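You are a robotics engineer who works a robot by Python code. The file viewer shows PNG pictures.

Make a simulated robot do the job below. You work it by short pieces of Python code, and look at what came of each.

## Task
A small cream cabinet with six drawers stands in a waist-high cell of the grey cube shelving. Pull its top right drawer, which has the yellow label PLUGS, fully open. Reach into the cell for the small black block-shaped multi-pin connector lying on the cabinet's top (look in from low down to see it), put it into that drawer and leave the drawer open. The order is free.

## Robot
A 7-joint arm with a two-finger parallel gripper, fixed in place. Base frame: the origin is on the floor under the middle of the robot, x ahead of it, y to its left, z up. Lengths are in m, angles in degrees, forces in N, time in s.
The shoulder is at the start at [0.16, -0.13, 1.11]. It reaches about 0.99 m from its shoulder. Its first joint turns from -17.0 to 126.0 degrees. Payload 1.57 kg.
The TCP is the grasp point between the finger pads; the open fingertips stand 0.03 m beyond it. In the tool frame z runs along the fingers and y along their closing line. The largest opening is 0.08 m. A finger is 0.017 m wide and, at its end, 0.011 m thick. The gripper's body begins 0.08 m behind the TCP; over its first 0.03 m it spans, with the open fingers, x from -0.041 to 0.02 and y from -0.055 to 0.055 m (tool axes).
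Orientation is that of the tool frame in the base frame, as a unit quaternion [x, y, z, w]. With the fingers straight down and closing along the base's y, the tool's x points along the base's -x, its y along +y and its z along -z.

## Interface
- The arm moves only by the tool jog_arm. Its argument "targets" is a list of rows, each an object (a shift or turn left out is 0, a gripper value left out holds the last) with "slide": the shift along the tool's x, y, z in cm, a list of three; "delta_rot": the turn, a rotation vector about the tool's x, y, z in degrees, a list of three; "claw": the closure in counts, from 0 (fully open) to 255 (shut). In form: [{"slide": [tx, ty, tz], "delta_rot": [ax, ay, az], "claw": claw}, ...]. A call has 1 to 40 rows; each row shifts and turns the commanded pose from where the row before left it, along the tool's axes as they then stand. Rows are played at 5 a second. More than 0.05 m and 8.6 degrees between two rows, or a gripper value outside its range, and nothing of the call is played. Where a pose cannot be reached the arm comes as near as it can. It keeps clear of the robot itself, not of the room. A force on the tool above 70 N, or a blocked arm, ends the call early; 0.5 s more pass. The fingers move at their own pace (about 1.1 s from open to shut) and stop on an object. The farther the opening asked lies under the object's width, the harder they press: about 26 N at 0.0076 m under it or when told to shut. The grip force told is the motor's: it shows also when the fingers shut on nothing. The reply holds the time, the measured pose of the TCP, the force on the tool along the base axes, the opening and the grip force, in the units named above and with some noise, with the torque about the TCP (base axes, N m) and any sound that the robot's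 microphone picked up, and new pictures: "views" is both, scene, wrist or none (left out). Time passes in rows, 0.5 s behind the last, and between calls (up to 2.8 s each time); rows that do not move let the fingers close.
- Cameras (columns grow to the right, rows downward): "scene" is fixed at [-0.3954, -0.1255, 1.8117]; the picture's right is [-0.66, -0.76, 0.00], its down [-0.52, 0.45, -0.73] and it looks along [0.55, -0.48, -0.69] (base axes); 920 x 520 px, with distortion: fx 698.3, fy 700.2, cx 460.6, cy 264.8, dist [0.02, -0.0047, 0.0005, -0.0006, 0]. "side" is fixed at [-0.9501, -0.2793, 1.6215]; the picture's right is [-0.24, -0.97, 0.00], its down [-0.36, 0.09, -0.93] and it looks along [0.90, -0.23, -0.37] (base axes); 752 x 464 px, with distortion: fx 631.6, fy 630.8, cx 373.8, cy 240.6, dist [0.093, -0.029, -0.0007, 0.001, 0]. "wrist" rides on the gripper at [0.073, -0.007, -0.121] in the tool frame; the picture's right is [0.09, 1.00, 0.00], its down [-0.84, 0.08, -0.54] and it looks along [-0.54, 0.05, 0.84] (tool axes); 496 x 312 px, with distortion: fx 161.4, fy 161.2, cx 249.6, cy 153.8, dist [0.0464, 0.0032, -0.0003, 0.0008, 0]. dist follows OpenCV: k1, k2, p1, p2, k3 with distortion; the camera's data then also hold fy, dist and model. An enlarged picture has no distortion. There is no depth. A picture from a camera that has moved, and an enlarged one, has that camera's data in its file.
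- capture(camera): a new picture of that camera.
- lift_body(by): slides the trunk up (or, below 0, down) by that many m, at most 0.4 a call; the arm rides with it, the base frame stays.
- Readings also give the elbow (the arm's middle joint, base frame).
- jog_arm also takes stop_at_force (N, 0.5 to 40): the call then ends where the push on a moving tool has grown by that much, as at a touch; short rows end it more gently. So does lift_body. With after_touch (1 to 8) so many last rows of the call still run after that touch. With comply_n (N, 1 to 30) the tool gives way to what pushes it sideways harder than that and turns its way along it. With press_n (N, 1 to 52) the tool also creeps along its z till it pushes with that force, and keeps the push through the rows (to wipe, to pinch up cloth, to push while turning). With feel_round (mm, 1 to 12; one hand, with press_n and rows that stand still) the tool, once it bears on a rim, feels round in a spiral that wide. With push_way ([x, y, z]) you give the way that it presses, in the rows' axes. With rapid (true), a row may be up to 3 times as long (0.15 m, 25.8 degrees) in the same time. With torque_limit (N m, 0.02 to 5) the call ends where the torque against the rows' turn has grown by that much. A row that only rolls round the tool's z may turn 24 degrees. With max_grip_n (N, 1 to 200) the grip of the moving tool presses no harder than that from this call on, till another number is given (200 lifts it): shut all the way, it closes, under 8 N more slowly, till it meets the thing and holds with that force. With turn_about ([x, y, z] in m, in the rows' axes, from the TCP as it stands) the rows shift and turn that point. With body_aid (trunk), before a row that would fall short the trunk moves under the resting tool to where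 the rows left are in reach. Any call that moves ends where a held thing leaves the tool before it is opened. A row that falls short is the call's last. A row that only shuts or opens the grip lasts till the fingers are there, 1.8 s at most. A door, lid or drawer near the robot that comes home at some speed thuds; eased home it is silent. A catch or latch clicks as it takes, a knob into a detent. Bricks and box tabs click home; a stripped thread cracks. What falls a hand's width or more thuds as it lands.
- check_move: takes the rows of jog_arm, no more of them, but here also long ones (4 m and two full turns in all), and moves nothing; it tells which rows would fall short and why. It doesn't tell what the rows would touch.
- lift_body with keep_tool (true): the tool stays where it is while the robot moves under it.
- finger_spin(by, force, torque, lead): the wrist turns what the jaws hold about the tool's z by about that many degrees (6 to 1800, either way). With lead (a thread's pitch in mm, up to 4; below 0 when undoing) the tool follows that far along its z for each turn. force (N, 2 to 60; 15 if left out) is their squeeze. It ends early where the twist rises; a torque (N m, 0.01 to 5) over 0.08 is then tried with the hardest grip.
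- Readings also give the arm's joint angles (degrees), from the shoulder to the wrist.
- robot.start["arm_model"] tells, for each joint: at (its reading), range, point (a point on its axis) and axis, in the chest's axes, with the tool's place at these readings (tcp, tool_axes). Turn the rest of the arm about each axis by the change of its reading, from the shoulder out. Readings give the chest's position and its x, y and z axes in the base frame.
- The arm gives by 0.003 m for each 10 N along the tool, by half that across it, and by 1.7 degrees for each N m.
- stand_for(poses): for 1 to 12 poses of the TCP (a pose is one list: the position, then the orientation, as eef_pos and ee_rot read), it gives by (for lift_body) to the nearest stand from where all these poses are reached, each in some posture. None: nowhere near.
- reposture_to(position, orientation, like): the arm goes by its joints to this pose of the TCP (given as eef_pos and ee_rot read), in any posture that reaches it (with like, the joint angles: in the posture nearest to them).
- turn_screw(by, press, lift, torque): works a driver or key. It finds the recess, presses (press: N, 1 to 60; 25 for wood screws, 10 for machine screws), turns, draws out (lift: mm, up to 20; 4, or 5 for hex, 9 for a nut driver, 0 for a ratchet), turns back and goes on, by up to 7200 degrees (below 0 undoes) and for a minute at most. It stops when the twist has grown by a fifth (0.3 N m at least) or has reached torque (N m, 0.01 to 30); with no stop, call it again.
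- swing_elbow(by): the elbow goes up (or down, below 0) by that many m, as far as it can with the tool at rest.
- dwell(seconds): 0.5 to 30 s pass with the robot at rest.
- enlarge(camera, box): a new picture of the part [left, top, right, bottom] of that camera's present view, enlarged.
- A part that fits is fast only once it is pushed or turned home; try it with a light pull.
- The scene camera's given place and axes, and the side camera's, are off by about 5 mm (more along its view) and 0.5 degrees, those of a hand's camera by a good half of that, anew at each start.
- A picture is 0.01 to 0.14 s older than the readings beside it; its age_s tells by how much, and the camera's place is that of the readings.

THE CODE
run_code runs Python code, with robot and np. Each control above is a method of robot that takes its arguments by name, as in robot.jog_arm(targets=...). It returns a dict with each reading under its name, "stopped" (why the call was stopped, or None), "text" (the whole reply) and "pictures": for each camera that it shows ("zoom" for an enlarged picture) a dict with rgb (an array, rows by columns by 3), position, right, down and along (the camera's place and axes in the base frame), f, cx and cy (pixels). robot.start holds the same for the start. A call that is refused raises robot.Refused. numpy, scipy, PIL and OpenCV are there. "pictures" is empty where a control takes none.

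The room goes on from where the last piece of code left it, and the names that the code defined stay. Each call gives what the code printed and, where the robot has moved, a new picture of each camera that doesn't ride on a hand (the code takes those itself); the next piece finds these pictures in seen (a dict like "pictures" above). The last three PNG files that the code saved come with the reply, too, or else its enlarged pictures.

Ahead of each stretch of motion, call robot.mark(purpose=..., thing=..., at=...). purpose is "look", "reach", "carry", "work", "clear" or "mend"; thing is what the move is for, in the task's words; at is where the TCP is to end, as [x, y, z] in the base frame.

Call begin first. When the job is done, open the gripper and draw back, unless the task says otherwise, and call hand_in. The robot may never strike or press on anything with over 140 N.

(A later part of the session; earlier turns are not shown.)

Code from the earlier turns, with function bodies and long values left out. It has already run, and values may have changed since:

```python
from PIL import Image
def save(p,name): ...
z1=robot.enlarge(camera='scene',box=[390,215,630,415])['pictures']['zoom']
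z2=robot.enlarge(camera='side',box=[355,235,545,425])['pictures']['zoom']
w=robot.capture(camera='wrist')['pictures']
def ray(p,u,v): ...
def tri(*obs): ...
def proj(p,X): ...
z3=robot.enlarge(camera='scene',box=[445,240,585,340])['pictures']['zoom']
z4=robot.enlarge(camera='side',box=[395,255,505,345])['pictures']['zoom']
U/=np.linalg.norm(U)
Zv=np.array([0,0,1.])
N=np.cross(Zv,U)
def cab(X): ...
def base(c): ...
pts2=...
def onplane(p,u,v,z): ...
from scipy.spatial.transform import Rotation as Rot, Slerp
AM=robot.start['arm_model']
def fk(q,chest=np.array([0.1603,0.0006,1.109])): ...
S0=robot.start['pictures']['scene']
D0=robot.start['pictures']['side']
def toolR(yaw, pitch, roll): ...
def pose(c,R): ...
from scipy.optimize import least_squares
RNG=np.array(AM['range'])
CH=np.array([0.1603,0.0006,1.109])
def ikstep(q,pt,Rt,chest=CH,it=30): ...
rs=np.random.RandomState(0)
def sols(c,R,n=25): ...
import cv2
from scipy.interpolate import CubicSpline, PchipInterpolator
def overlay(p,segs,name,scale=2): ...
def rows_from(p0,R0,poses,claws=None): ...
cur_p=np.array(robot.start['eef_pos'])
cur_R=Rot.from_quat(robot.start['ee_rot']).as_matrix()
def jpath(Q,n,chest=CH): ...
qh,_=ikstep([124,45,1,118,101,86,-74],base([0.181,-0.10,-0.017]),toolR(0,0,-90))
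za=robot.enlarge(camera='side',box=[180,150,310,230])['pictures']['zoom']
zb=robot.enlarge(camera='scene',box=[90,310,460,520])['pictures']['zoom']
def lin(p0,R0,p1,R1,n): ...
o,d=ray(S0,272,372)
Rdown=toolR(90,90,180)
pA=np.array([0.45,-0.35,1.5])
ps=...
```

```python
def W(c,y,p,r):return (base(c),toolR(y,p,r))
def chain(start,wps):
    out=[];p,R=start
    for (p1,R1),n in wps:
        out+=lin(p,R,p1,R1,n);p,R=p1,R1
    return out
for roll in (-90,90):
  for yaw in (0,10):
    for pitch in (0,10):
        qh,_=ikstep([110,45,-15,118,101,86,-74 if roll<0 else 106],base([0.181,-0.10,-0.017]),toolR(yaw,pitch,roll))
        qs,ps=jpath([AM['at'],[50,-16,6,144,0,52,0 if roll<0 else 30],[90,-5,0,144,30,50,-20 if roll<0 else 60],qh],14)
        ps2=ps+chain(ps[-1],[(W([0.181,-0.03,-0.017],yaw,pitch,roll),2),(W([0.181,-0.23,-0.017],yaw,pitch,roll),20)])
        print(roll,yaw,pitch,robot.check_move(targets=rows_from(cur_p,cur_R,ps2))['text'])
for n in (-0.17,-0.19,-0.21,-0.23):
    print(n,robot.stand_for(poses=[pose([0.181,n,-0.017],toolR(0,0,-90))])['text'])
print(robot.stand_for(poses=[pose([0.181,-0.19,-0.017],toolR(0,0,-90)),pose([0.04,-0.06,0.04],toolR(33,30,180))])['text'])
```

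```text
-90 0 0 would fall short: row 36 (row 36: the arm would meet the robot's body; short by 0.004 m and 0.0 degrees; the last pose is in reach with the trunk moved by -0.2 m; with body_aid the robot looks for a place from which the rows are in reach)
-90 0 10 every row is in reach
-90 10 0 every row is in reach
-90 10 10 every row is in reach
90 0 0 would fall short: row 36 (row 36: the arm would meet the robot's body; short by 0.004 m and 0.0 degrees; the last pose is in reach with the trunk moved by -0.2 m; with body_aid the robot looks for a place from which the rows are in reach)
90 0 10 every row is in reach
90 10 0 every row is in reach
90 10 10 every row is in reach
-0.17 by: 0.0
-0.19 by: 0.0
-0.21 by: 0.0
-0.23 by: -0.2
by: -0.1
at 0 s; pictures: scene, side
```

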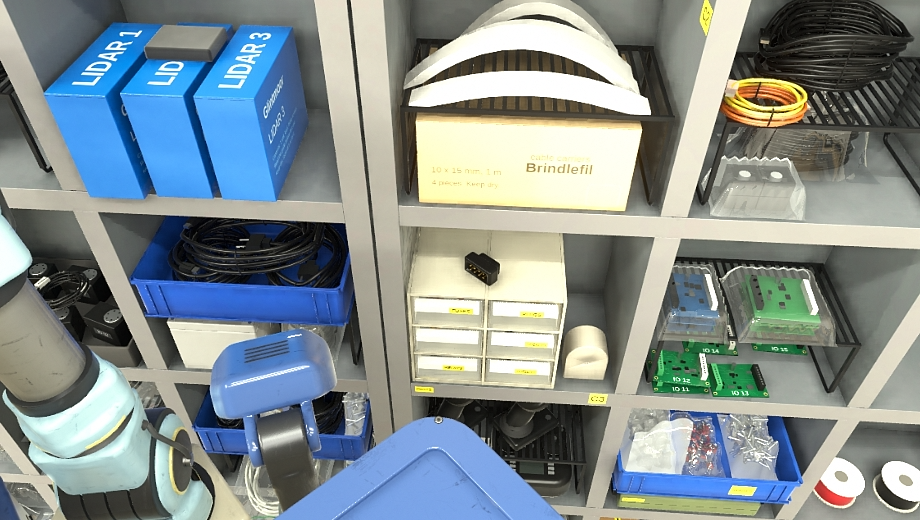

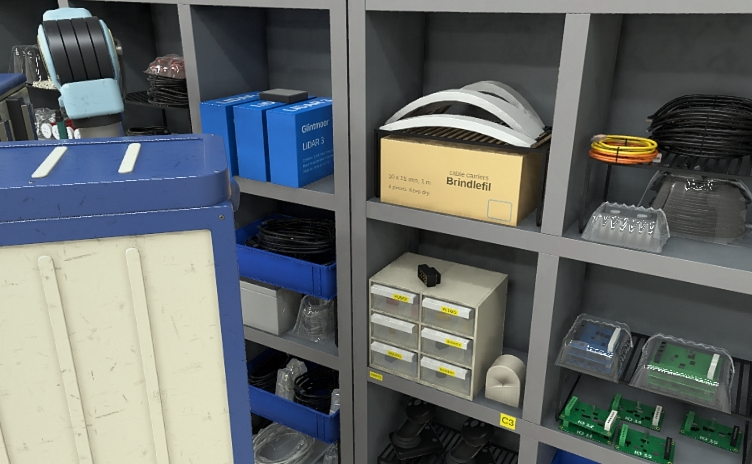

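```python
HP=np.array([[x,y,z] for x in(-0.009,0.009) for y in(-0.052,0.052) for z in(0.03,)]+[[x,y,z] for x in(-0.045,0.03) for y in(-0.06,0.06) for z in(-0.08,-0.15)]+[[x,y,z] for x in(0.10,) for y in(-0.035,0.025) for z in(-0.10,-0.15)])
def clear(p,R):
    return max(max(cab(p+R@h)[1] for h in HP),cab(p-0.225*R[:,2])[1]+0.06)
PRE=[0.181,-0.095,-0.0165]
qh,_=ikstep([112,45,-15,118,101,86,-74],base(PRE),toolR(0,0,-90));print(qh)
from scipy.ndimage import gaussian_filter1d
def smooth_jpath(Q,n,sig=14):
    Q=np.array(Q,float);s=np.r_[0,np.cumsum(np.linalg.norm(np.diff(Q,axis=0),axis=1))];f=PchipInterpolator(s/s[-1],Q)
    qq=f(np.linspace(0,1,401));pad=np.vstack([2*qq[0]-qq[100:0:-1],qq,2*qq[-1]-qq[-2:-102:-1]]);qq=gaussian_filter1d(pad,sig,axis=0)[100:-100]
    return [(fk(q)[0],Rot.from_matrix(fk(q)[1]).as_matrix()) for q in qq]
def retime(dense,n,lin_s=0.04,ang_s=7.0,ramp=0.15):
    c=[0]
    for (a,A),(b,B) in zip(dense[:-1],dense[1:]):
        c.append(c[-1]+np.hypot(np.linalg.norm(b-a)/lin_s,np.degrees(Rot.from_matrix(A.T@B).magnitude())/ang_s)+1e-9)
    c=np.array(c)/c[-1];t=(np.arange(n)+0.5)/n;v=np.minimum(1,np.minimum(t,1-t)/ramp+0.1);s=np.clip(np.cumsum(v)/v.sum(),0,1)
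    Pp=np.array([d[0] for d in dense]);sl=Slerp(c,Rot.from_matrix([d[1] for d in dense]))
    return [(np.array([np.interp(x,c,Pp[:,k]) for k in range(3)]),sl(x).as_matrix()) for x in s]
dense=smooth_jpath([AM['at'],[42,-16,38,128,4,66,4],[54,-16.5,24,144,3,54,-3],[74,-16,6,145.5,8,52,-12],[94,6,-10,142,50,48,-48],qh],40)
# blend model offset so that the path starts at the measured pose
off=cur_p-dense[0][0];dense=[(p+off*(1-i/400),R) for i,(p,R) in enumerate(dense)];dense[-1]=W(PRE,0,0,-90)
path1=retime(dense,36)
q=np.array(AM['at'])
for i,(p,R) in enumerate(path1):
    q,e=ikstep(q,p,R)
    print(i+1,np.round(cab(p),3),'wr',np.round(cab(p-0.225*R[:,2]),3),'clr %.3f'%clear(p,R),'el',np.round(cab(fk(q)[2][3]),2),np.round(q),'%.4f'%e)
rows1=rows_from(cur_p,cur_R,path1)
print(max(np.linalg.norm(r['slide']) for r in rows1),max(np.linalg.norm(r['delta_rot']) for r in rows1))
print(robot.check_move(targets=rows1)['text'])
```

```text
[119.5297  45.9188 -14.0642 119.715   97.478   98.3656 -73.8008]
1 [-0.58  -0.165  0.221] wr [-0.581 -0.166  0.446] clr -0.091 el [-0.29 -0.37  0.46] [ 35.  -7.  46. 104.   5.  81.  11.] 0.0001
2 [-0.57  -0.163  0.21 ] wr [-0.574 -0.167  0.435] clr -0.091 el [-0.29 -0.38  0.46] [ 35.  -8.  45. 107.   5.  80.  10.] 0.0000
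3 [-0.555 -0.161  0.193] wr [-0.562 -0.168  0.418] clr -0.090 el [-0.28 -0.39  0.46] [ 36. -10.  44. 110.   4.  77.   9.] 0.0000
4 [-0.534 -0.156  0.173] wr [-0.545 -0.167  0.398] clr -0.087 el [-0.28 -0.4   0.46] [ 37. -12.  43. 115.   4.  74.   8.] 0.0000
5 [-0.506 -0.148  0.15 ] wr [-0.522 -0.161  0.374] clr -0.081 el [-0.28 -0.41  0.46] [ 38. -14.  40. 121.   4.  71.   7.] 0.0000
6 [-0.475 -0.14   0.126] wr [-0.495 -0.152  0.35 ] clr -0.073 el [-0.28 -0.42  0.46] [ 40. -15.  38. 126.   3.  67.   6.] 0.0000
7 [-0.444 -0.133  0.104] wr [-0.466 -0.142  0.327] clr -0.067 el [-0.28 -0.42  0.46] [ 41. -15.  35. 130.   3.  64.   4.] 0.0000
8 [-0.412 -0.129  0.083] wr [-0.436 -0.133  0.307] clr -0.063 el [-0.28 -0.42  0.46] [ 43. -16.  32. 135.   3.  61.   3.] 0.0000
9 [-0.381 -0.127  0.066] wr [-0.404 -0.127  0.289] clr -0.062 el [-0.28 -0.42  0.46] [ 45. -16.  28. 138.   2.  58.   2.] 0.0000
10 [-0.35  -0.125  0.052] wr [-0.371 -0.121  0.276] clr -0.061 el [-0.28 -0.42  0.46] [ 48. -16.  25. 141.   2.  56.   0.] 0.0000
11 [-0.321 -0.123  0.044] wr [-0.337 -0.117  0.268] clr -0.057 el [-0.28 -0.42  0.46] [ 51. -16.  20. 143.   2.  54.  -1.] 0.0000
12 [-0.294 -0.122  0.04 ] wr [-0.304 -0.114  0.265] clr -0.054 el [-0.29 -0.42  0.46] [ 54. -16.  16. 144.   2.  54.  -3.] 0.0000
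13 [-0.268 -0.122  0.038] wr [-0.272 -0.113  0.263] clr -0.053 el [-0.29 -0.41  0.46] [ 56. -16.  12. 145.   3.  53.  -4.] 0.0000
14 [-0.244 -0.123  0.037] wr [-0.24  -0.116  0.262] clr -0.056 el [-0.29 -0.41  0.46] [ 59. -16.   8. 145.   4.  52.  -5.] 0.0000
15 [-0.22  -0.126  0.036] wr [-0.208 -0.123  0.261] clr -0.063 el [-0.29 -0.41  0.46] [ 62. -16.   3. 145.   5.  52.  -7.] 0.0000
16 [-0.198 -0.129  0.035] wr [-0.177 -0.132  0.259] clr -0.070 el [-0.29 -0.41  0.46] [ 65. -15.  -1. 145.   6.  51.  -9.] 0.0000
17 [-0.178 -0.13   0.033] wr [-0.145 -0.143  0.255] clr -0.071 el [-0.28 -0.4   0.46] [ 67. -14.  -7. 145.  10.  51. -13.] 0.0000
18 [-0.162 -0.126  0.029] wr [-0.115 -0.153  0.247] clr -0.069 el [-0.27 -0.39  0.46] [ 68. -12. -12. 145.  15.  50. -18.] 0.0000
19 [-0.148 -0.119  0.022] wr [-0.088 -0.161  0.235] clr -0.066 el [-0.26 -0.38  0.46] [ 69.  -9. -17. 145.  22.  49. -25.] 0.0000
20 [-0.132 -0.109  0.015] wr [-0.063 -0.167  0.221] clr -0.061 el [-0.25 -0.35  0.46] [ 70.  -6. -22. 144.  30.  48. -32.] 0.0000
21 [-0.114 -0.099  0.006] wr [-0.04  -0.174  0.205] clr -0.052 el [-0.24 -0.33  0.46] [ 71.  -1. -25. 143.  38.  48. -39.] 0.0000
22 [-0.094 -0.091 -0.004] wr [-0.018 -0.182  0.188] clr -0.041 el [-0.22 -0.3   0.46] [ 73.   3. -28. 143.  46.  49. -45.] 0.0000
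23 [-0.071 -0.086 -0.014] wr [ 0.002 -0.191  0.171] clr -0.033 el [-0.2  -0.28  0.45] [ 76.   8. -30. 142.  53.  51. -51.] 0.0000
24 [-0.048 -0.082 -0.023] wr [ 0.023 -0.202  0.154] clr -0.027 el [-0.18 -0.26  0.45] [ 79.  12. -31. 140.  60.  53. -55.] 0.0000
25 [-0.024 -0.079 -0.03 ] wr [ 0.044 -0.213  0.137] clr -0.022 el [-0.15 -0.24  0.44] [ 83.  17. -31. 139.  66.  57. -59.] 0.0000
26 [-0.001 -0.074 -0.034] wr [ 0.065 -0.224  0.12 ] clr -0.018 el [-0.13 -0.23  0.42] [ 87.  21. -31. 137.  71.  62. -62.] 0.0000
27 [ 0.023 -0.071 -0.036] wr [ 0.084 -0.236  0.103] clr -0.015 el [-0.1  -0.22  0.41] [ 91.  25. -30. 135.  76.  68. -65.] 0.0000
28 [ 0.047 -0.068 -0.036] wr [ 0.102 -0.248  0.087] clr -0.014 el [-0.08 -0.22  0.4 ] [ 94.  29. -29. 133.  80.  73. -66.] 0.0000
29 [ 0.071 -0.066 -0.034] wr [ 0.119 -0.26   0.07 ] clr -0.015 el [-0.05 -0.21  0.38] [ 98.  32. -28. 131.  84.  78. -68.] 0.0000
30 [ 0.095 -0.067 -0.031] wr [ 0.134 -0.273  0.053] clr -0.019 el [-0.03 -0.22  0.37] [102.  36. -27. 128.  88.  84. -69.] 0.0000
31 [ 0.119 -0.071 -0.027] wr [ 0.148 -0.285  0.035] clr -0.026 el [-0.01 -0.22  0.35] [105.  39. -25. 126.  91.  89. -70.] 0.0000
32 [ 0.141 -0.076 -0.024] wr [ 0.16  -0.296  0.019] clr -0.036 el [ 0.01 -0.23  0.34] [108.  42. -23. 124.  94.  93. -71.] 0.0000
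33 [ 0.157 -0.082 -0.021] wr [ 0.169 -0.306  0.005] clr -0.046 el [ 0.02 -0.24  0.33] [111.  44. -22. 122.  96.  97. -72.] 0.0000
34 [ 0.169 -0.088 -0.018] wr [ 0.175 -0.313 -0.006] clr -0.055 el [ 0.03 -0.24  0.32] [113.  45. -21. 121.  98. 100. -73.] 0.0000
35 [ 0.177 -0.093 -0.017] wr [ 0.179 -0.318 -0.013] clr -0.062 el [ 0.04 -0.25  0.31] [114.  46. -20. 120.  99. 101. -73.] 0.0000
36 [ 0.181 -0.095 -0.016] wr [ 0.181 -0.32  -0.016] clr -0.065 el [ 0.04 -0.25  0.31] [115.  47. -20. 120.  99. 102. -73.] 0.0001
3.956597321930497 7.020529382317172
every row is in reach
at 0 s; pictures: scene, side
```

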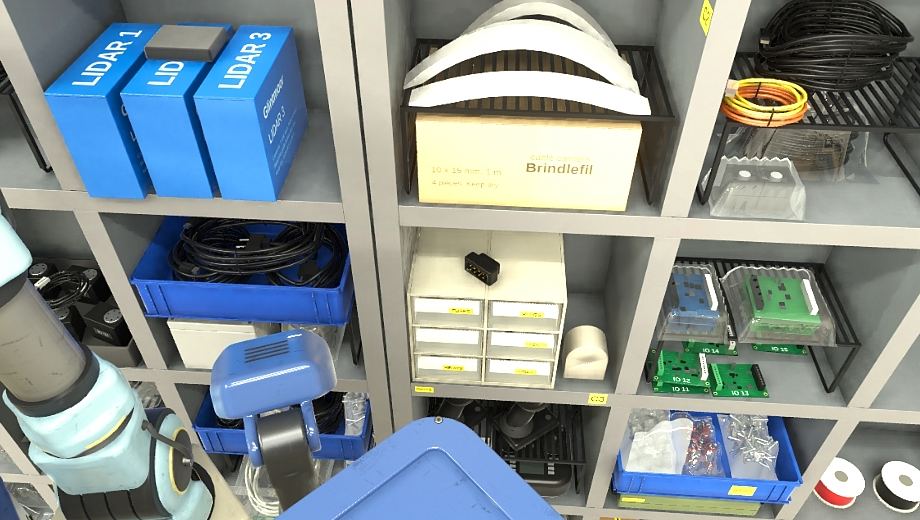

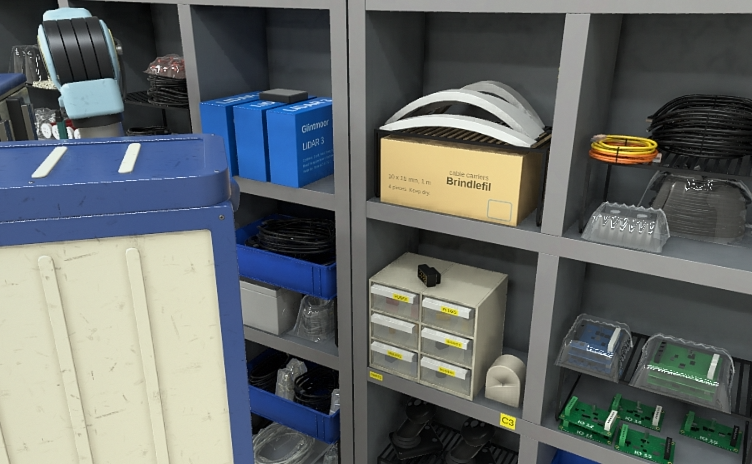

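```python
C=np.array([cab(p) for p,R in dense]);i0=int(np.argmin(abs(C[:,0]+0.2)))
PRE=[0.181,-0.09,-0.0165]
d2=[]
for i,(p,R) in enumerate(dense):
    c=C[i].copy()
    if i>i0:
        t=(i-i0)/(400-i0)
        ulin=C[i0,0]+(PRE[0]-C[i0,0])*t
        c[0]=0.5*c[0]+0.5*ulin
        s=(c[0]-C[i0,0])/(PRE[0]-C[i0,0])
        c[1]=C[i0,1]+(PRE[1]-C[i0,1])*s**5
        c[2]=C[i0,2]+(PRE[2]-C[i0,2])*s
    d2.append((base(c),R))
path1=retime(d2,38)
q=np.array(AM['at'])
for i,(p,R) in enumerate(path1):
    q,e=ikstep(q,p,R)
    print(i+1,np.round(cab(p),3),'wr',np.round(cab(p-0.225*R[:,2]),3),'clr %.3f'%clear(p,R),'el',np.round(cab(fk(q)[2][3]),2),np.round(q),'%.4f'%e)
claws=[None]*38;claws[2]=125
rows1=rows_from(cur_p,cur_R,path1,claws)
print(max(np.linalg.norm(r['slide']) for r in rows1),max(np.linalg.norm(r['delta_rot']) for r in rows1))
print(robot.check_move(targets=rows1)['text'])
```

```text
1 [-0.58  -0.165  0.222] wr [-0.581 -0.166  0.446] clr -0.091 el [-0.29 -0.37  0.46] [ 35.  -7.  46. 104.   5.  81.  11.] 0.0001
2 [-0.572 -0.163  0.211] wr [-0.575 -0.167  0.436] clr -0.091 el [-0.29 -0.38  0.46] [ 35.  -8.  46. 106.   5.  80.  10.] 0.0000
3 [-0.558 -0.161  0.196] wr [-0.565 -0.168  0.421] clr -0.090 el [-0.28 -0.39  0.46] [ 36. -10.  45. 110.   4.  78.   9.] 0.0000
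4 [-0.539 -0.157  0.178] wr [-0.55  -0.167  0.403] clr -0.088 el [-0.28 -0.4   0.46] [ 37. -11.  43. 114.   4.  75.   8.] 0.0000
5 [-0.514 -0.151  0.157] wr [-0.529 -0.163  0.381] clr -0.083 el [-0.28 -0.41  0.46] [ 38. -13.  41. 119.   4.  72.   7.] 0.0000
6 [-0.486 -0.143  0.134] wr [-0.504 -0.155  0.358] clr -0.076 el [-0.28 -0.42  0.46] [ 39. -14.  39. 124.   4.  68.   6.] 0.0000
7 [-0.457 -0.136  0.113] wr [-0.478 -0.146  0.336] clr -0.069 el [-0.28 -0.42  0.46] [ 40. -15.  36. 128.   3.  65.   5.] 0.0000
8 [-0.427 -0.131  0.092] wr [-0.45  -0.137  0.316] clr -0.065 el [-0.28 -0.42  0.46] [ 42. -15.  33. 133.   3.  62.   4.] 0.0000
9 [-0.398 -0.128  0.075] wr [-0.421 -0.13   0.298] clr -0.062 el [-0.28 -0.42  0.46] [ 44. -16.  30. 136.   3.  60.   2.] 0.0000
10 [-0.368 -0.126  0.06 ] wr [-0.39  -0.124  0.283] clr -0.061 el [-0.28 -0.42  0.46] [ 46. -16.  27. 140.   2.  57.   1.] 0.0000
11 [-0.34  -0.124  0.049] wr [-0.359 -0.12   0.273] clr -0.060 el [-0.28 -0.42  0.46] [ 49. -16.  23. 142.   2.  55.  -0.] 0.0000
12 [-0.313 -0.123  0.043] wr [-0.328 -0.116  0.267] clr -0.056 el [-0.28 -0.42  0.46] [ 52. -16.  19. 143.   2.  54.  -2.] 0.0000
13 [-0.288 -0.122  0.039] wr [-0.297 -0.113  0.264] clr -0.053 el [-0.29 -0.42  0.46] [ 54. -16.  15. 144.   2.  53.  -3.] 0.0000
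14 [-0.264 -0.122  0.038] wr [-0.266 -0.114  0.263] clr -0.054 el [-0.29 -0.41  0.46] [ 57. -16.  11. 145.   3.  53.  -4.] 0.0000
15 [-0.241 -0.123  0.037] wr [-0.236 -0.117  0.262] clr -0.057 el [-0.29 -0.41  0.46] [ 60. -16.   7. 145.   4.  52.  -6.] 0.0000
16 [-0.219 -0.126  0.036] wr [-0.207 -0.123  0.261] clr -0.063 el [-0.29 -0.41  0.46] [ 62. -16.   3. 145.   5.  52.  -7.] 0.0000
17 [-0.198 -0.129  0.035] wr [-0.177 -0.132  0.259] clr -0.070 el [-0.29 -0.41  0.46] [ 65. -15.  -1. 145.   6.  51.  -9.] 0.0000
18 [-0.179 -0.129  0.032] wr [-0.147 -0.141  0.255] clr -0.069 el [-0.28 -0.4   0.46] [ 67. -14.  -6. 145.   9.  50. -13.] 0.0000
19 [-0.161 -0.129  0.03 ] wr [-0.116 -0.153  0.249] clr -0.071 el [-0.28 -0.39  0.46] [ 68. -13. -12. 145.  14.  50. -18.] 0.0000
20 [-0.143 -0.129  0.028] wr [-0.086 -0.166  0.242] clr -0.074 el [-0.27 -0.38  0.46] [ 70. -11. -17. 144.  19.  50. -24.] 0.0000
21 [-0.125 -0.129  0.025] wr [-0.059 -0.182  0.233] clr -0.079 el [-0.26 -0.37  0.46] [ 71.  -8. -22. 144.  25.  51. -31.] 0.0000
22 [-0.106 -0.129  0.023] wr [-0.033 -0.198  0.224] clr -0.083 el [-0.25 -0.36  0.46] [ 73.  -5. -27. 143.  30.  52. -37.] 0.0000
23 [-0.086 -0.128  0.02 ] wr [-0.01  -0.213  0.214] clr -0.080 el [-0.24 -0.34  0.46] [ 75.  -2. -31. 142.  36.  53. -42.] 0.0000
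24 [-0.064 -0.128  0.017] wr [ 0.011 -0.227  0.205] clr -0.076 el [-0.22 -0.32  0.46] [ 78.   1. -34. 141.  41.  55. -46.] 0.0000
25 [-0.041 -0.128  0.014] wr [ 0.031 -0.24   0.195] clr -0.074 el [-0.2  -0.3   0.46] [ 80.   5. -36. 139.  47.  58. -50.] 0.0000
26 [-0.018 -0.128  0.011] wr [ 0.052 -0.254  0.183] clr -0.072 el [-0.18 -0.29  0.45] [ 83.   9. -38. 138.  52.  61. -53.] 0.0000
27 [ 0.004 -0.127  0.007] wr [ 0.072 -0.267  0.17 ] clr -0.070 el [-0.16 -0.27  0.44] [ 87.  14. -38. 136.  57.  66. -57.] 0.0000
28 [ 0.026 -0.126  0.004] wr [ 0.091 -0.281  0.154] clr -0.069 el [-0.13 -0.25  0.43] [ 90.  18. -38. 134.  63.  71. -60.] 0.0000
29 [ 0.048 -0.124  0.002] wr [ 0.107 -0.295  0.136] clr -0.069 el [-0.11 -0.24  0.42] [ 94.  23. -38. 132.  68.  76. -62.] 0.0000
30 [ 0.069 -0.122 -0.001] wr [ 0.122 -0.306  0.116] clr -0.068 el [-0.08 -0.24  0.4 ] [ 98.  27. -36. 131.  73.  81. -65.] 0.0000
31 [ 0.09  -0.119 -0.004] wr [ 0.136 -0.316  0.095] clr -0.068 el [-0.05 -0.24  0.39] [101.  31. -34. 129.  78.  85. -67.] 0.0000
32 [ 0.111 -0.115 -0.007] wr [ 0.147 -0.322  0.073] clr -0.067 el [-0.03 -0.23  0.37] [104.  35. -32. 127.  82.  90. -68.] 0.0000
33 [ 0.13 -0.11 -0.01] wr [ 0.158 -0.325  0.049] clr -0.066 el [-0.01 -0.24  0.35] [107.  38. -30. 125.  87.  94. -70.] 0.0000
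34 [ 0.148 -0.104 -0.012] wr [ 0.166 -0.325  0.028] clr -0.065 el [ 0.01 -0.24  0.34] [109.  41. -27. 123.  92.  97. -71.] 0.0000
35 [ 0.161 -0.099 -0.014] wr [ 0.172 -0.322  0.01 ] clr -0.063 el [ 0.02 -0.24  0.33] [111.  44. -25. 122.  95. 100. -72.] 0.0000
36 [ 0.171 -0.095 -0.015] wr [ 0.177 -0.319 -0.003] clr -0.062 el [ 0.03 -0.24  0.32] [112.  46. -23. 121.  98. 102. -72.] 0.0000
37 [ 0.178 -0.092 -0.016] wr [ 0.18  -0.317 -0.012] clr -0.061 el [ 0.04 -0.24  0.31] [112.  47. -22. 120. 100. 103. -73.] 0.0000
38 [ 0.181 -0.09  -0.016] wr [ 0.181 -0.315 -0.016] clr -0.060 el [ 0.04 -0.24  0.31] [113.  47. -22. 120. 101. 103. -73.] 0.0001
3.7286914738422428 6.457138543713551
every row is in reach
at 0 s; pictures: scene, side
```

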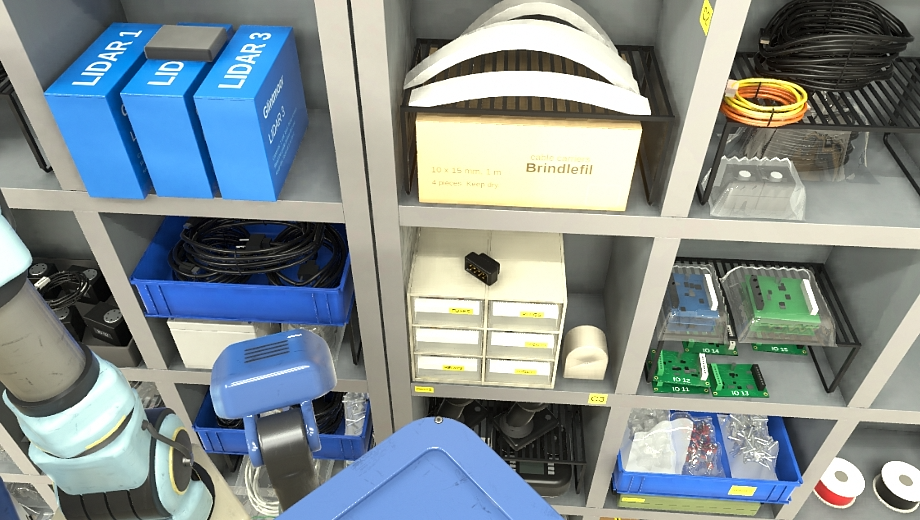

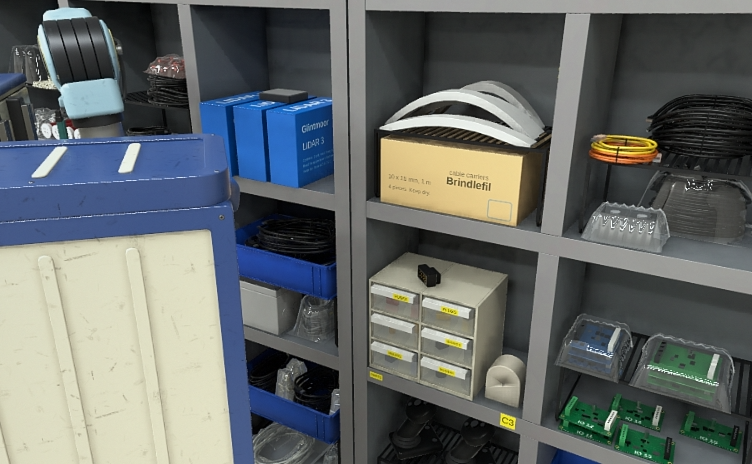

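```python
isplit=int(np.argmin([np.linalg.norm(p-path1[23][0]) for p,R in d2]))
pa=retime(d2[:isplit+1],26,ramp=0.17);pb=retime(d2[isplit:],17,ramp=0.22)
cmd=[cur_p.copy(),cur_R.copy()]
LOG=[]
def show(r):
    R=Rot.from_quat(r['ee_rot']).as_matrix()
    F=np.array(r['wrist_force'])
    print('t',r['time'],'stopped',r['stopped'],'cab',cab(r['eef_pos']),'cmd',cab(cmd[0]),'rot err %.2f'%np.degrees(Rot.from_matrix(R.T@cmd[1]).magnitude()))
    print('  F(u,n,z)',np.round([F@U,F@N,F[2]],1),'grip',r['grip_width'],r['grip_force'],'q',r['joint angles'],'elbow',cab(r['elbow']),'chest',r['chest position'])
    ex=[l for l in r['text'].split('\n') if l.split(':')[0] not in ('time','eef_pos','ee_rot','wrist_force','moment','grip_width','grip_force','joint angles','elbow','trunk travel left (down, up)','chest position','chest axes')]
    if ex:print('  ',ex)
def go(path,claws=None,**kw):
    rows=rows_from(cmd[0],cmd[1],path,claws)
    r=robot.jog_arm(targets=rows,**kw)
    cmd[0],cmd[1]=path[-1][0].copy(),path[-1][1].copy()
    LOG.append(r);show(r);return r
robot.mark(purpose='reach',thing='handle of the top right drawer (PLUGS)',at=[float(v) for v in base([0.181,-0.033,-0.0165])])
cl=[None]*len(pa);cl[2]=125
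r=go(pa,cl,views='wrist');wA=r['pictures']['wrist'];save(wA,'wA.png')
if r['stopped'] is None and cab(r['elbow'])[1]<-0.27 and np.linalg.norm(r['eef_pos']-cmd[0])<0.01:
    ck=robot.check_move(targets=rows_from(cmd[0],cmd[1],pb))['text'];print(ck)
    if ck.startswith('every'):
        r=go(pb,views='wrist');wB=r['pictures']['wrist'];save(wB,'wB.png')
```

```text
t 5.6 stopped None cab [-0.0633 -0.1288  0.0187] cmd [-0.0635 -0.1284  0.0167] rot err 0.27
  F(u,n,z) [-0.  -1.  -0.2] grip 0.0411 0.0 q [75.8, 1.3, -35.9, 140.7, 41.4, 55.5, -46.8] elbow [-0.2224 -0.3219  0.4618] chest [0.16, 0.0002, 1.109]
   ["joints allow a turn about the tool's z of: [220.0, -120.0]"]
every row is in reach
t 10.1 stopped None cab [ 0.1837 -0.0893 -0.0164] cmd [ 0.181  -0.09   -0.0165] rot err 0.22
  F(u,n,z) [-0.9 -0.3  0.9] grip 0.0411 0.0 q [114.1, 47.1, -20.2, 119.3, 99.9, 102.4, -72.9] elbow [ 0.0404 -0.2487  0.3059] chest [0.1598, 0.0003, 1.1091]
   ["joints allow a turn about the tool's z of: [220.0, -100.0]"]
at 10 s; pictures: scene, side, wA.png, wB.png
```

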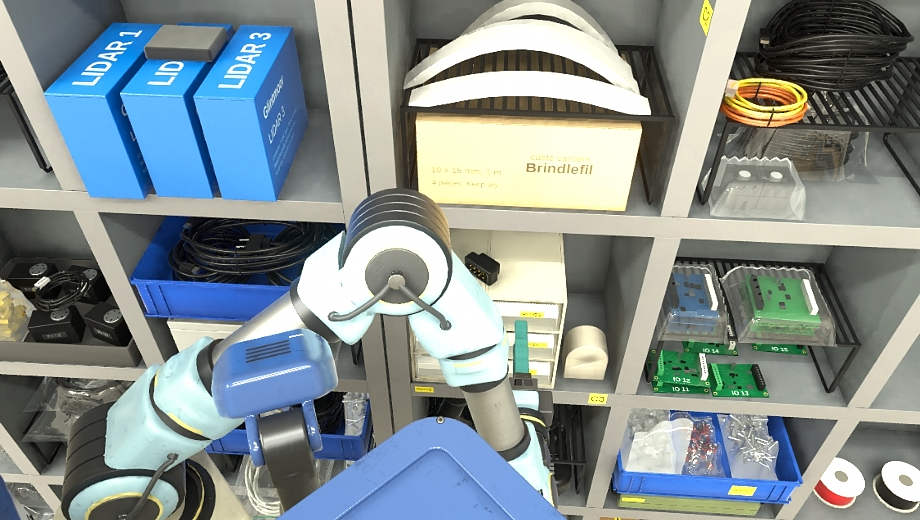

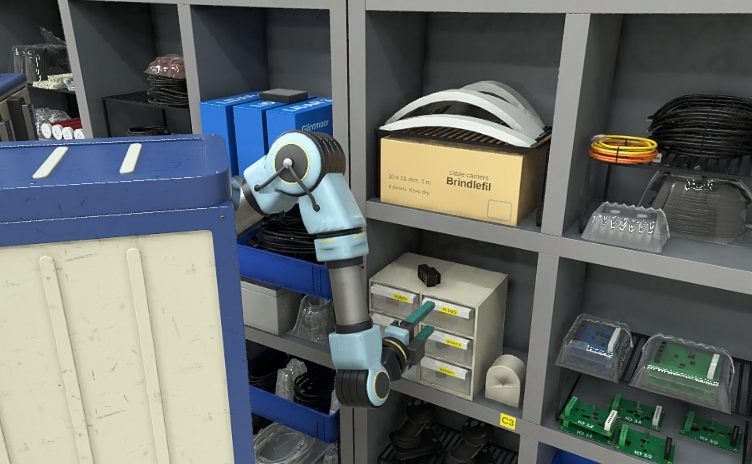

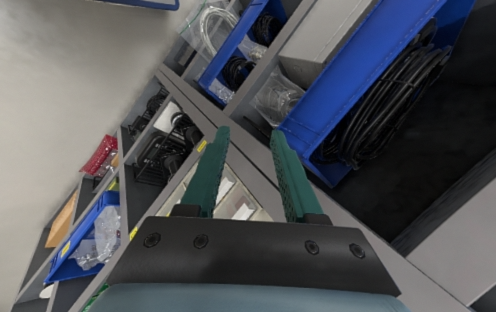

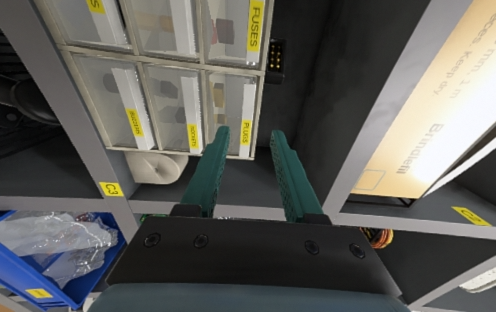

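```python
rB=r
wz=robot.enlarge(camera='wrist',box=[170,50,350,170])['pictures']['zoom']
sz=robot.enlarge(camera='side',box=[385,270,505,360])['pictures']['zoom']
cz=robot.enlarge(camera='scene',box=[450,285,610,395])['pictures']['zoom']
print({k:(v if k!='rgb' else v.shape) for k,v in wz.items()})
segs=[([0,0,0],[0.244,0,0]),([0.244,0,0],[0.244,0,-0.216]),([0.122,0,0],[0.122,0,-0.216]),([0,0,-0.216],[0.244,0,-0.216]),([0.132,-0.0155,-0.0235],[0.231,-0.0155,-0.0235]),([0.132,-0.0155,-0.0095],[0.231,-0.0155,-0.0095])]
overlay(wz,segs,'wo.png');save(sz,'sz.png');save(cz,'cz.png')
```

```text
{'position': array([-0.0054, -0.4886,  1.0264]), 'right': array([0.0667, 0.0676, 0.9954]), 'down': array([-0.9717, -0.2224,  0.0802]), 'along': array([ 0.2269, -0.9726,  0.0508]), 'f': 425.6, 'cx': 221.8, 'cy': 268.6, 'age_s': 0.054, 'rgb': (312, 496, 3)}
at 10 s; pictures: wo.png, sz.png, cz.png
```

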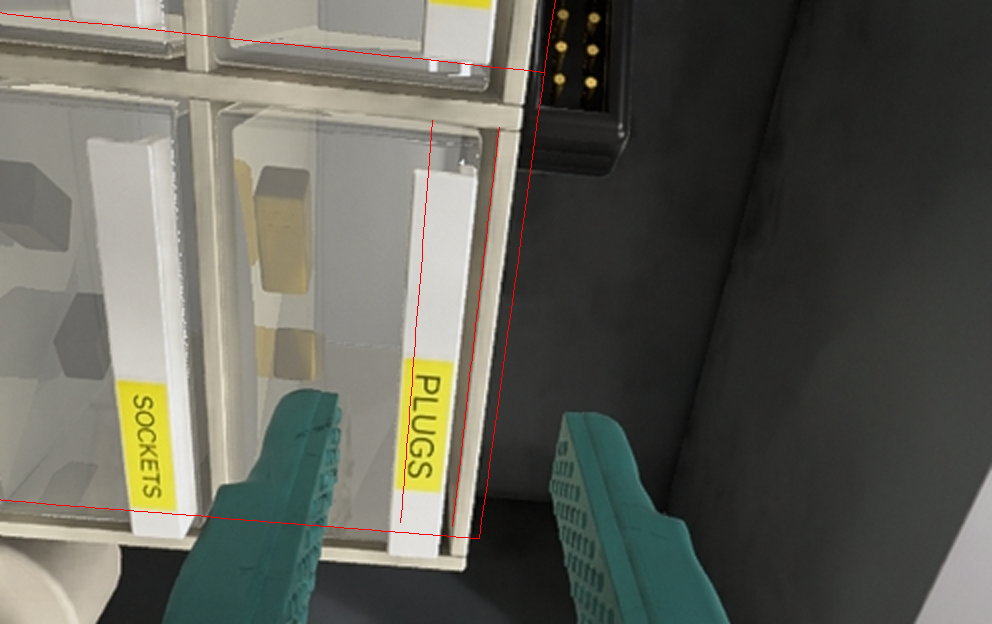

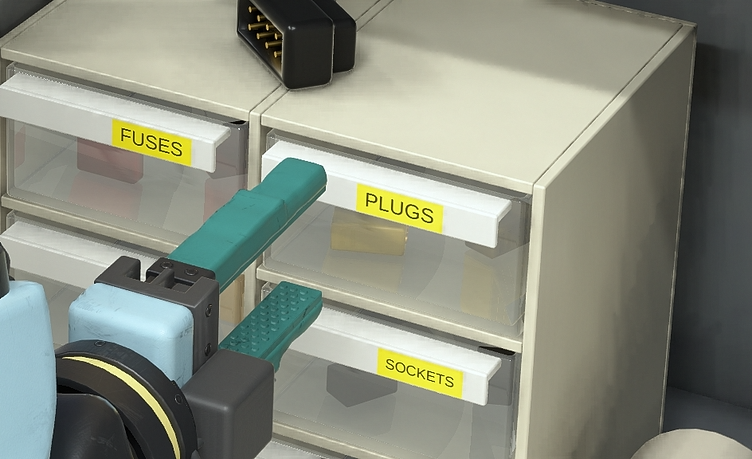

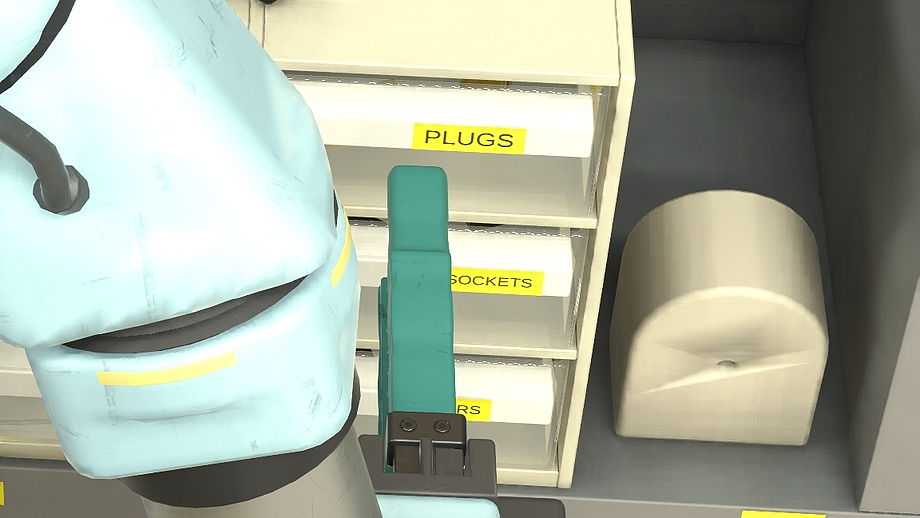

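```python
def up(p,name,s=2):
    Image.fromarray(cv2.resize(np.asarray(p['rgb']).astype(np.uint8),None,fx=s,fy=s,interpolation=cv2.INTER_CUBIC)).save(name)
wz2=robot.enlarge(camera='wrist',box=[50,90,230,205])['pictures']['zoom']
wz3=robot.enlarge(camera='wrist',box=[190,0,330,88])['pictures']['zoom']
wz4=robot.enlarge(camera='wrist',box=[300,110,496,234])['pictures']['zoom']
up(wz2,'a.png');up(wz3,'b.png');up(wz4,'c.png')
RB=Rot.from_quat(rB['ee_rot']).as_matrix();pB_=np.array(rB['eef_pos'])
for nm,cam,sc in (('w',wz,2),('side',sz,1),('scene',cz,1)):
    print(nm,[np.round((proj(cam,pB_+RB@np.array(h))+0.5)*sc-0.5) for h in ([0.007,-0.0205,0.03],[-0.007,-0.0205,0.03],[0.007,0.0205,0.03],[0,0.030,0.03])])
for z in (wB,wz,wz2,wz3,wz4):print(z['position'],z['along'],RB.T@(z['position']-pB_))
```

```text
w [array([340., 396.]), array([338., 461.]), array([551., 415.]), array([592., 451.])]
side [array([301., 303.]), array([334., 312.]), array([304., 206.]), array([322., 188.])]
scene [array([432., 266.]), array([476., 268.]), array([440., 179.]), array([465., 159.])]
[-0.0054 -0.4886  1.0264] [ 0.2269 -0.9726  0.0508] [ 0.0747 -0.0065 -0.1227]
[-0.0054 -0.4886  1.0264] [ 0.2269 -0.9726  0.0508] [ 0.0747 -0.0065 -0.1227]
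[-0.0054 -0.4886  1.0264] [ 0.2269 -0.9726  0.0508] [ 0.0747 -0.0065 -0.1227]
[-0.0054 -0.4886  1.0264] [ 0.2269 -0.9726  0.0508] [ 0.0747 -0.0065 -0.1227]
[-0.0054 -0.4886  1.0264] [ 0.2269 -0.9726  0.0508] [ 0.0747 -0.0065 -0.1227]
at 10 s; pictures: a.png, b.png, c.png
```

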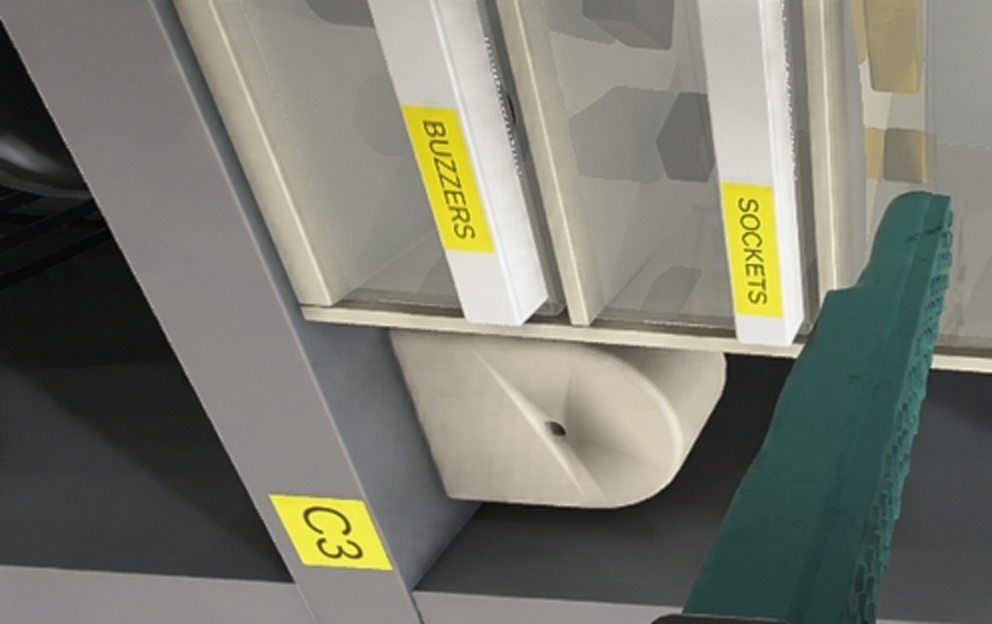

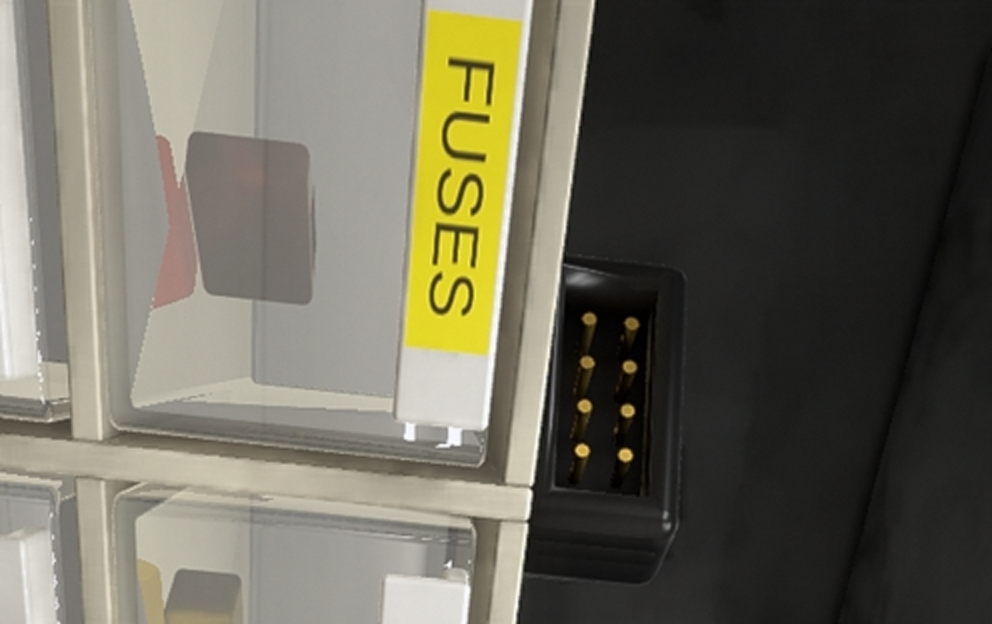

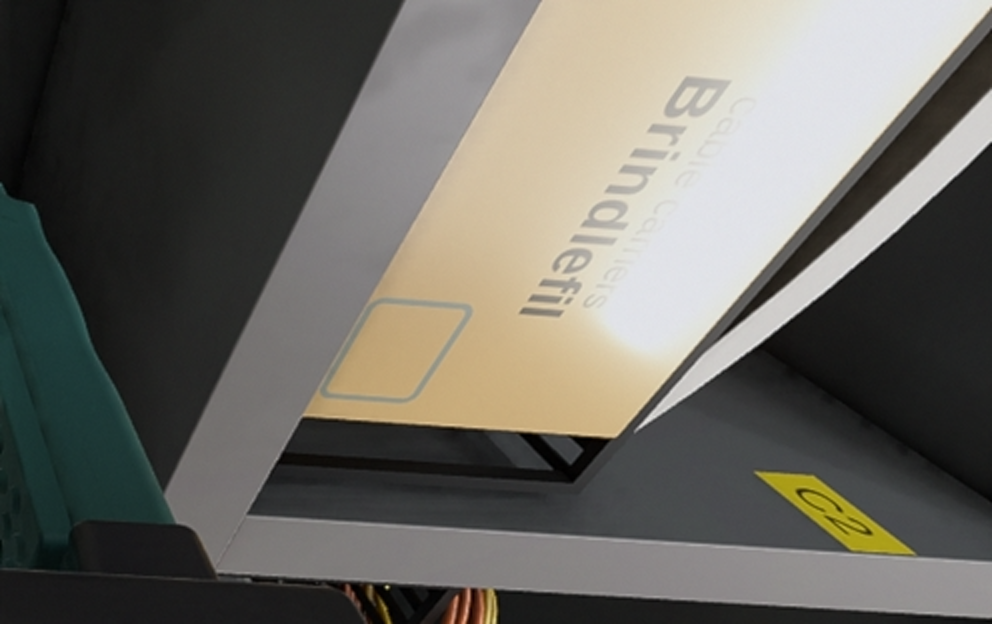

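```python
def h2(u,v):return ((u+0.5)/2-0.5,(v+0.5)/2-0.5)
OBS={
'FTR':[('c',z3,729,317),('s',z4,519,263),('w',wz,*h2(465,571))],
'FBR':[('c',z1,573,449),('s',z2,430,400),('w',wz2,*h2(305,320))],
'midtop':[('c',z3,313,298),('s',z4,229,190),('w',wz3,*h2(530,504))],
'plugsTL':[('c',z3,487,369),('s',z4,332,260),('w',wz,*h2(453,362))],
'plugsBR':[('c',z3,608,403),('s',z4,416,309),('w',wz,*h2(395,489))],
'fusesTL':[('c',z3,119,350),('s',z4,86,195),('w',wz3,*h2(428,11))][:2]+[('w',wz3,*h2(521,20))],
'fusesBR':[('c',z3,241,385),('s',z4,165,242),('w',wz3,*h2(405,346))],
'hBL':[('c',z3,345,389),('s',z4,236,262),('w',wz,*h2(415,169))],
'hBR':[('c',z3,682,405),('s',z4,470,324),('w',wz,*h2(388,555))],
'C3':[('c',z1,687.5,476),('w',wz2,*h2(331,533))],
'buzz':[('c',z1,500,406),('s',z2,368,331),('w',wz2,*h2(449,184))],
'sock':[('c',z1,528,336),('s',sz,420,375),('w',wz2,*h2(753,254))],
'pin1':[('c',z3,229,132),('s',z4,224,85),('w',wz3,*h2(632,324))],
'pin8':[('c',z3,295,196),('s',z4,251,131),('w',wz3,*h2(582,451))],
'pin4':[('c',z3,295,176),('w',wz3,*h2(626,455))],
'pin5':[('c',z3,228.5,152),('w',wz3,*h2(589,319))],
'cellTR':[('c',z1,834,58),('s',z2,590,41)],
'cellBR':[('c',z1,731,462),('s',z2,548,444),('w',wz2,*h2(412,592))],
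'cellTL':[('c',z1,173,27)],
'FTL':[('c',z1,193,204),('s',z2,181,107)],
'FBL':[('c',z1,207,430),('s',z2,182,319)],
'cellBL':[('c',z1,203,434),('s',z2,177,320)],
'boxTR':[('c',S0,641,124),('s',D0,523,155),('w',wz4,*h2(615,437))],
}
del OBS['cellTL']
for k,(a,b) in pts2.items():
    if k.startswith('con_') or k.startswith('back_') or k.startswith('hand_back'):OBS[k]=[('c',z3,*a),('s',z4,*b)]
# known tool points (tool frame) seen at pose B
TOOLOBS=[(0,[0.007,-0.0205,0.03],'w',wz,*h2(337,392)),(0,[0.007,0.0205,0.03],'w',wz,*h2(563,414)),
(0,[0.0,-0.0205,0.03],'s',sz,301,286),(0,[0,0.029,0.029],'s',sz,305,161),(0,[0,0.029,0.029],'c',cz,418,167)]
TPOSE=[(base([0.182,-0.0898,-0.0165]),toolR(0,0,-90))]
def corr(cam,kind,x):
    i='csw'.index(kind);dt=x[6*i:6*i+3];dr=x[6*i+3:6*i+6]
    A=np.column_stack([cam['right'],cam['down'],cam['along']]);A2=A@Rot.from_rotvec(dr).as_matrix()
    c=dict(cam);c['position']=np.array(cam['position'])+A@dt;c['right'],c['down'],c['along']=A2.T;return c
def bundle():
    keys=list(OBS)
    x0=np.r_[np.zeros(18),np.concatenate([tri(*[o[1:] for o in OBS[k]])[0] for k in keys])]
    def rr(kind,cam,u,v,X,x,s):
        o,d=ray(corr(cam,kind,x),u,v);return np.cross(d,X-o)/s
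    def res(x):
        out=[x[:18]/np.r_[[.005,.005,.008],[np.radians(.5)]*3,[.005,.005,.008],[np.radians(.5)]*3,[.003,.003,.004],[np.radians(.3)]*3]]
        Xs={k:x[18+3*i:21+3*i] for i,k in enumerate(keys)}
        for k in keys:
            s=0.002 if (k.startswith('con_') or k.startswith('back_') or k.startswith('hand_back') or k=='boxTR') else 0.0005
            for kind,cam,u,v in OBS[k]:out.append(rr(kind,cam,u,v,Xs[k],x,s))
        for j,h,kind,cam,u,v in TOOLOBS:out.append(rr(kind,cam,u,v,TPOSE[j][0]+TPOSE[j][1]@np.array(h),x,0.001))
        out.append(np.array([Xs['FTL'][2]-Xs['FTR'][2],Xs['FBL'][2]-Xs['FBR'][2],*(Xs['FTR']-Xs['FBR'])[:2]])/0.0007)
        return np.concatenate(out)
    s=least_squares(res,x0,x_scale=0.001);cov=np.linalg.inv(s.jac.T@s.jac)
    print('cost',s.cost,len(s.fun));print(s.x[:18].reshape(3,6))
    Xs={k:s.x[18+3*i:21+3*i] for i,k in enumerate(keys)}
    B=np.array([U,N,Zv])
    for i,k in enumerate(keys):print(k,cab(Xs[k]),np.sqrt(np.diag(B@cov[18+3*i:21+3*i,18+3*i:21+3*i]@B.T)))
    return s.x[:18],Xs
CX,XS=bundle()
```

```text
cost 15.377308013576727 280
[[ 0.0033  0.0019  0.0023  0.0031  0.01    0.0024]
 [ 0.0026  0.004   0.0021 -0.0044  0.0017  0.0037]
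 [-0.0004 -0.0011  0.0019 -0.0008 -0.0039  0.001 ]]
FTR [ 0.2537 -0.0015 -0.0046] [0.0007 0.0012 0.0007]
FBR [ 0.2539 -0.0016 -0.2202] [0.0008 0.0013 0.0014]
midtop [ 0.1318  0.     -0.0049] [0.0006 0.0012 0.0007]
plugsTL [ 0.1836 -0.0159 -0.0152] [0.0006 0.0011 0.0007]
plugsBR [ 0.2195 -0.0166 -0.0267] [0.0006 0.0011 0.0007]
fusesTL [ 0.0757 -0.0144 -0.015 ] [0.0008 0.0013 0.0007]
fusesBR [ 0.1117 -0.0154 -0.0266] [0.0007 0.0012 0.0007]
hBL [ 0.1423 -0.0145 -0.0276] [0.0006 0.0012 0.0007]
hBR [ 0.2411 -0.0156 -0.0275] [0.0007 0.0011 0.0007]
C3 [ 0.3317 -0.0073 -0.2368] [0.0013 0.0017 0.0019]
buzz [ 0.2014 -0.0171 -0.159 ] [0.0007 0.0013 0.0012]
sock [ 0.2136 -0.0167 -0.0902] [0.0006 0.0012 0.0009]
pin1 [0.1049 0.0494 0.0143] [0.0008 0.0014 0.0008]
pin8 [0.1256 0.0316 0.0061] [0.0007 0.0013 0.0007]
pin4 [0.1253 0.0315 0.0143] [0.0007 0.0014 0.0008]
pin5 [0.105  0.0494 0.0061] [0.0008 0.0015 0.0008]
cellTR [ 0.358  -0.0058  0.1326] [0.0012 0.0018 0.0013]
cellBR [ 0.3581 -0.0068 -0.2203] [0.0011 0.0015 0.0015]
FTL [ 0.0102  0.0012 -0.0048] [0.0011 0.0016 0.0009]
FBL [ 0.0097  0.0009 -0.2204] [0.0013 0.0017 0.0015]
cellBL [ 0.0071 -0.003  -0.2201] [0.0013 0.002  0.0019]
boxTR [0.3123 0.0062 0.2992] [0.0017 0.0025 0.0022]
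hand_backTL [ 0.1424 -0.0002 -0.014 ] [0.0019 0.0047 0.0038]
hand_backTR [ 0.2408 -0.0009 -0.0142] [0.0017 0.0046 0.0037]
con_nearbottom [ 0.1351  0.0241 -0.004 ] [0.0019 0.0049 0.0037]
con_neartop [0.1352 0.0217 0.0247] [0.0019 0.0049 0.0036]
con_leftbot [ 0.0959  0.0567 -0.0011] [0.0021 0.0051 0.0038]
con_lefttop [0.0956 0.058  0.0237] [0.0021 0.0051 0.0037]
con_lefttop2 [0.1077 0.0706 0.0246] [0.002  0.0052 0.0037]
con_righttop2 [0.1477 0.0361 0.024 ] [0.0019 0.0049 0.0036]
con_rightbot2 [ 0.1474  0.0375 -0.0039] [0.0019 0.0049 0.0037]
back_top_r [0.1506 0.0514 0.0195] [0.0019 0.005  0.0036]
back_top_l [0.1232 0.0756 0.0184] [0.002  0.0052 0.0037]
at 10 s; pictures: none, as the robot has not moved
```

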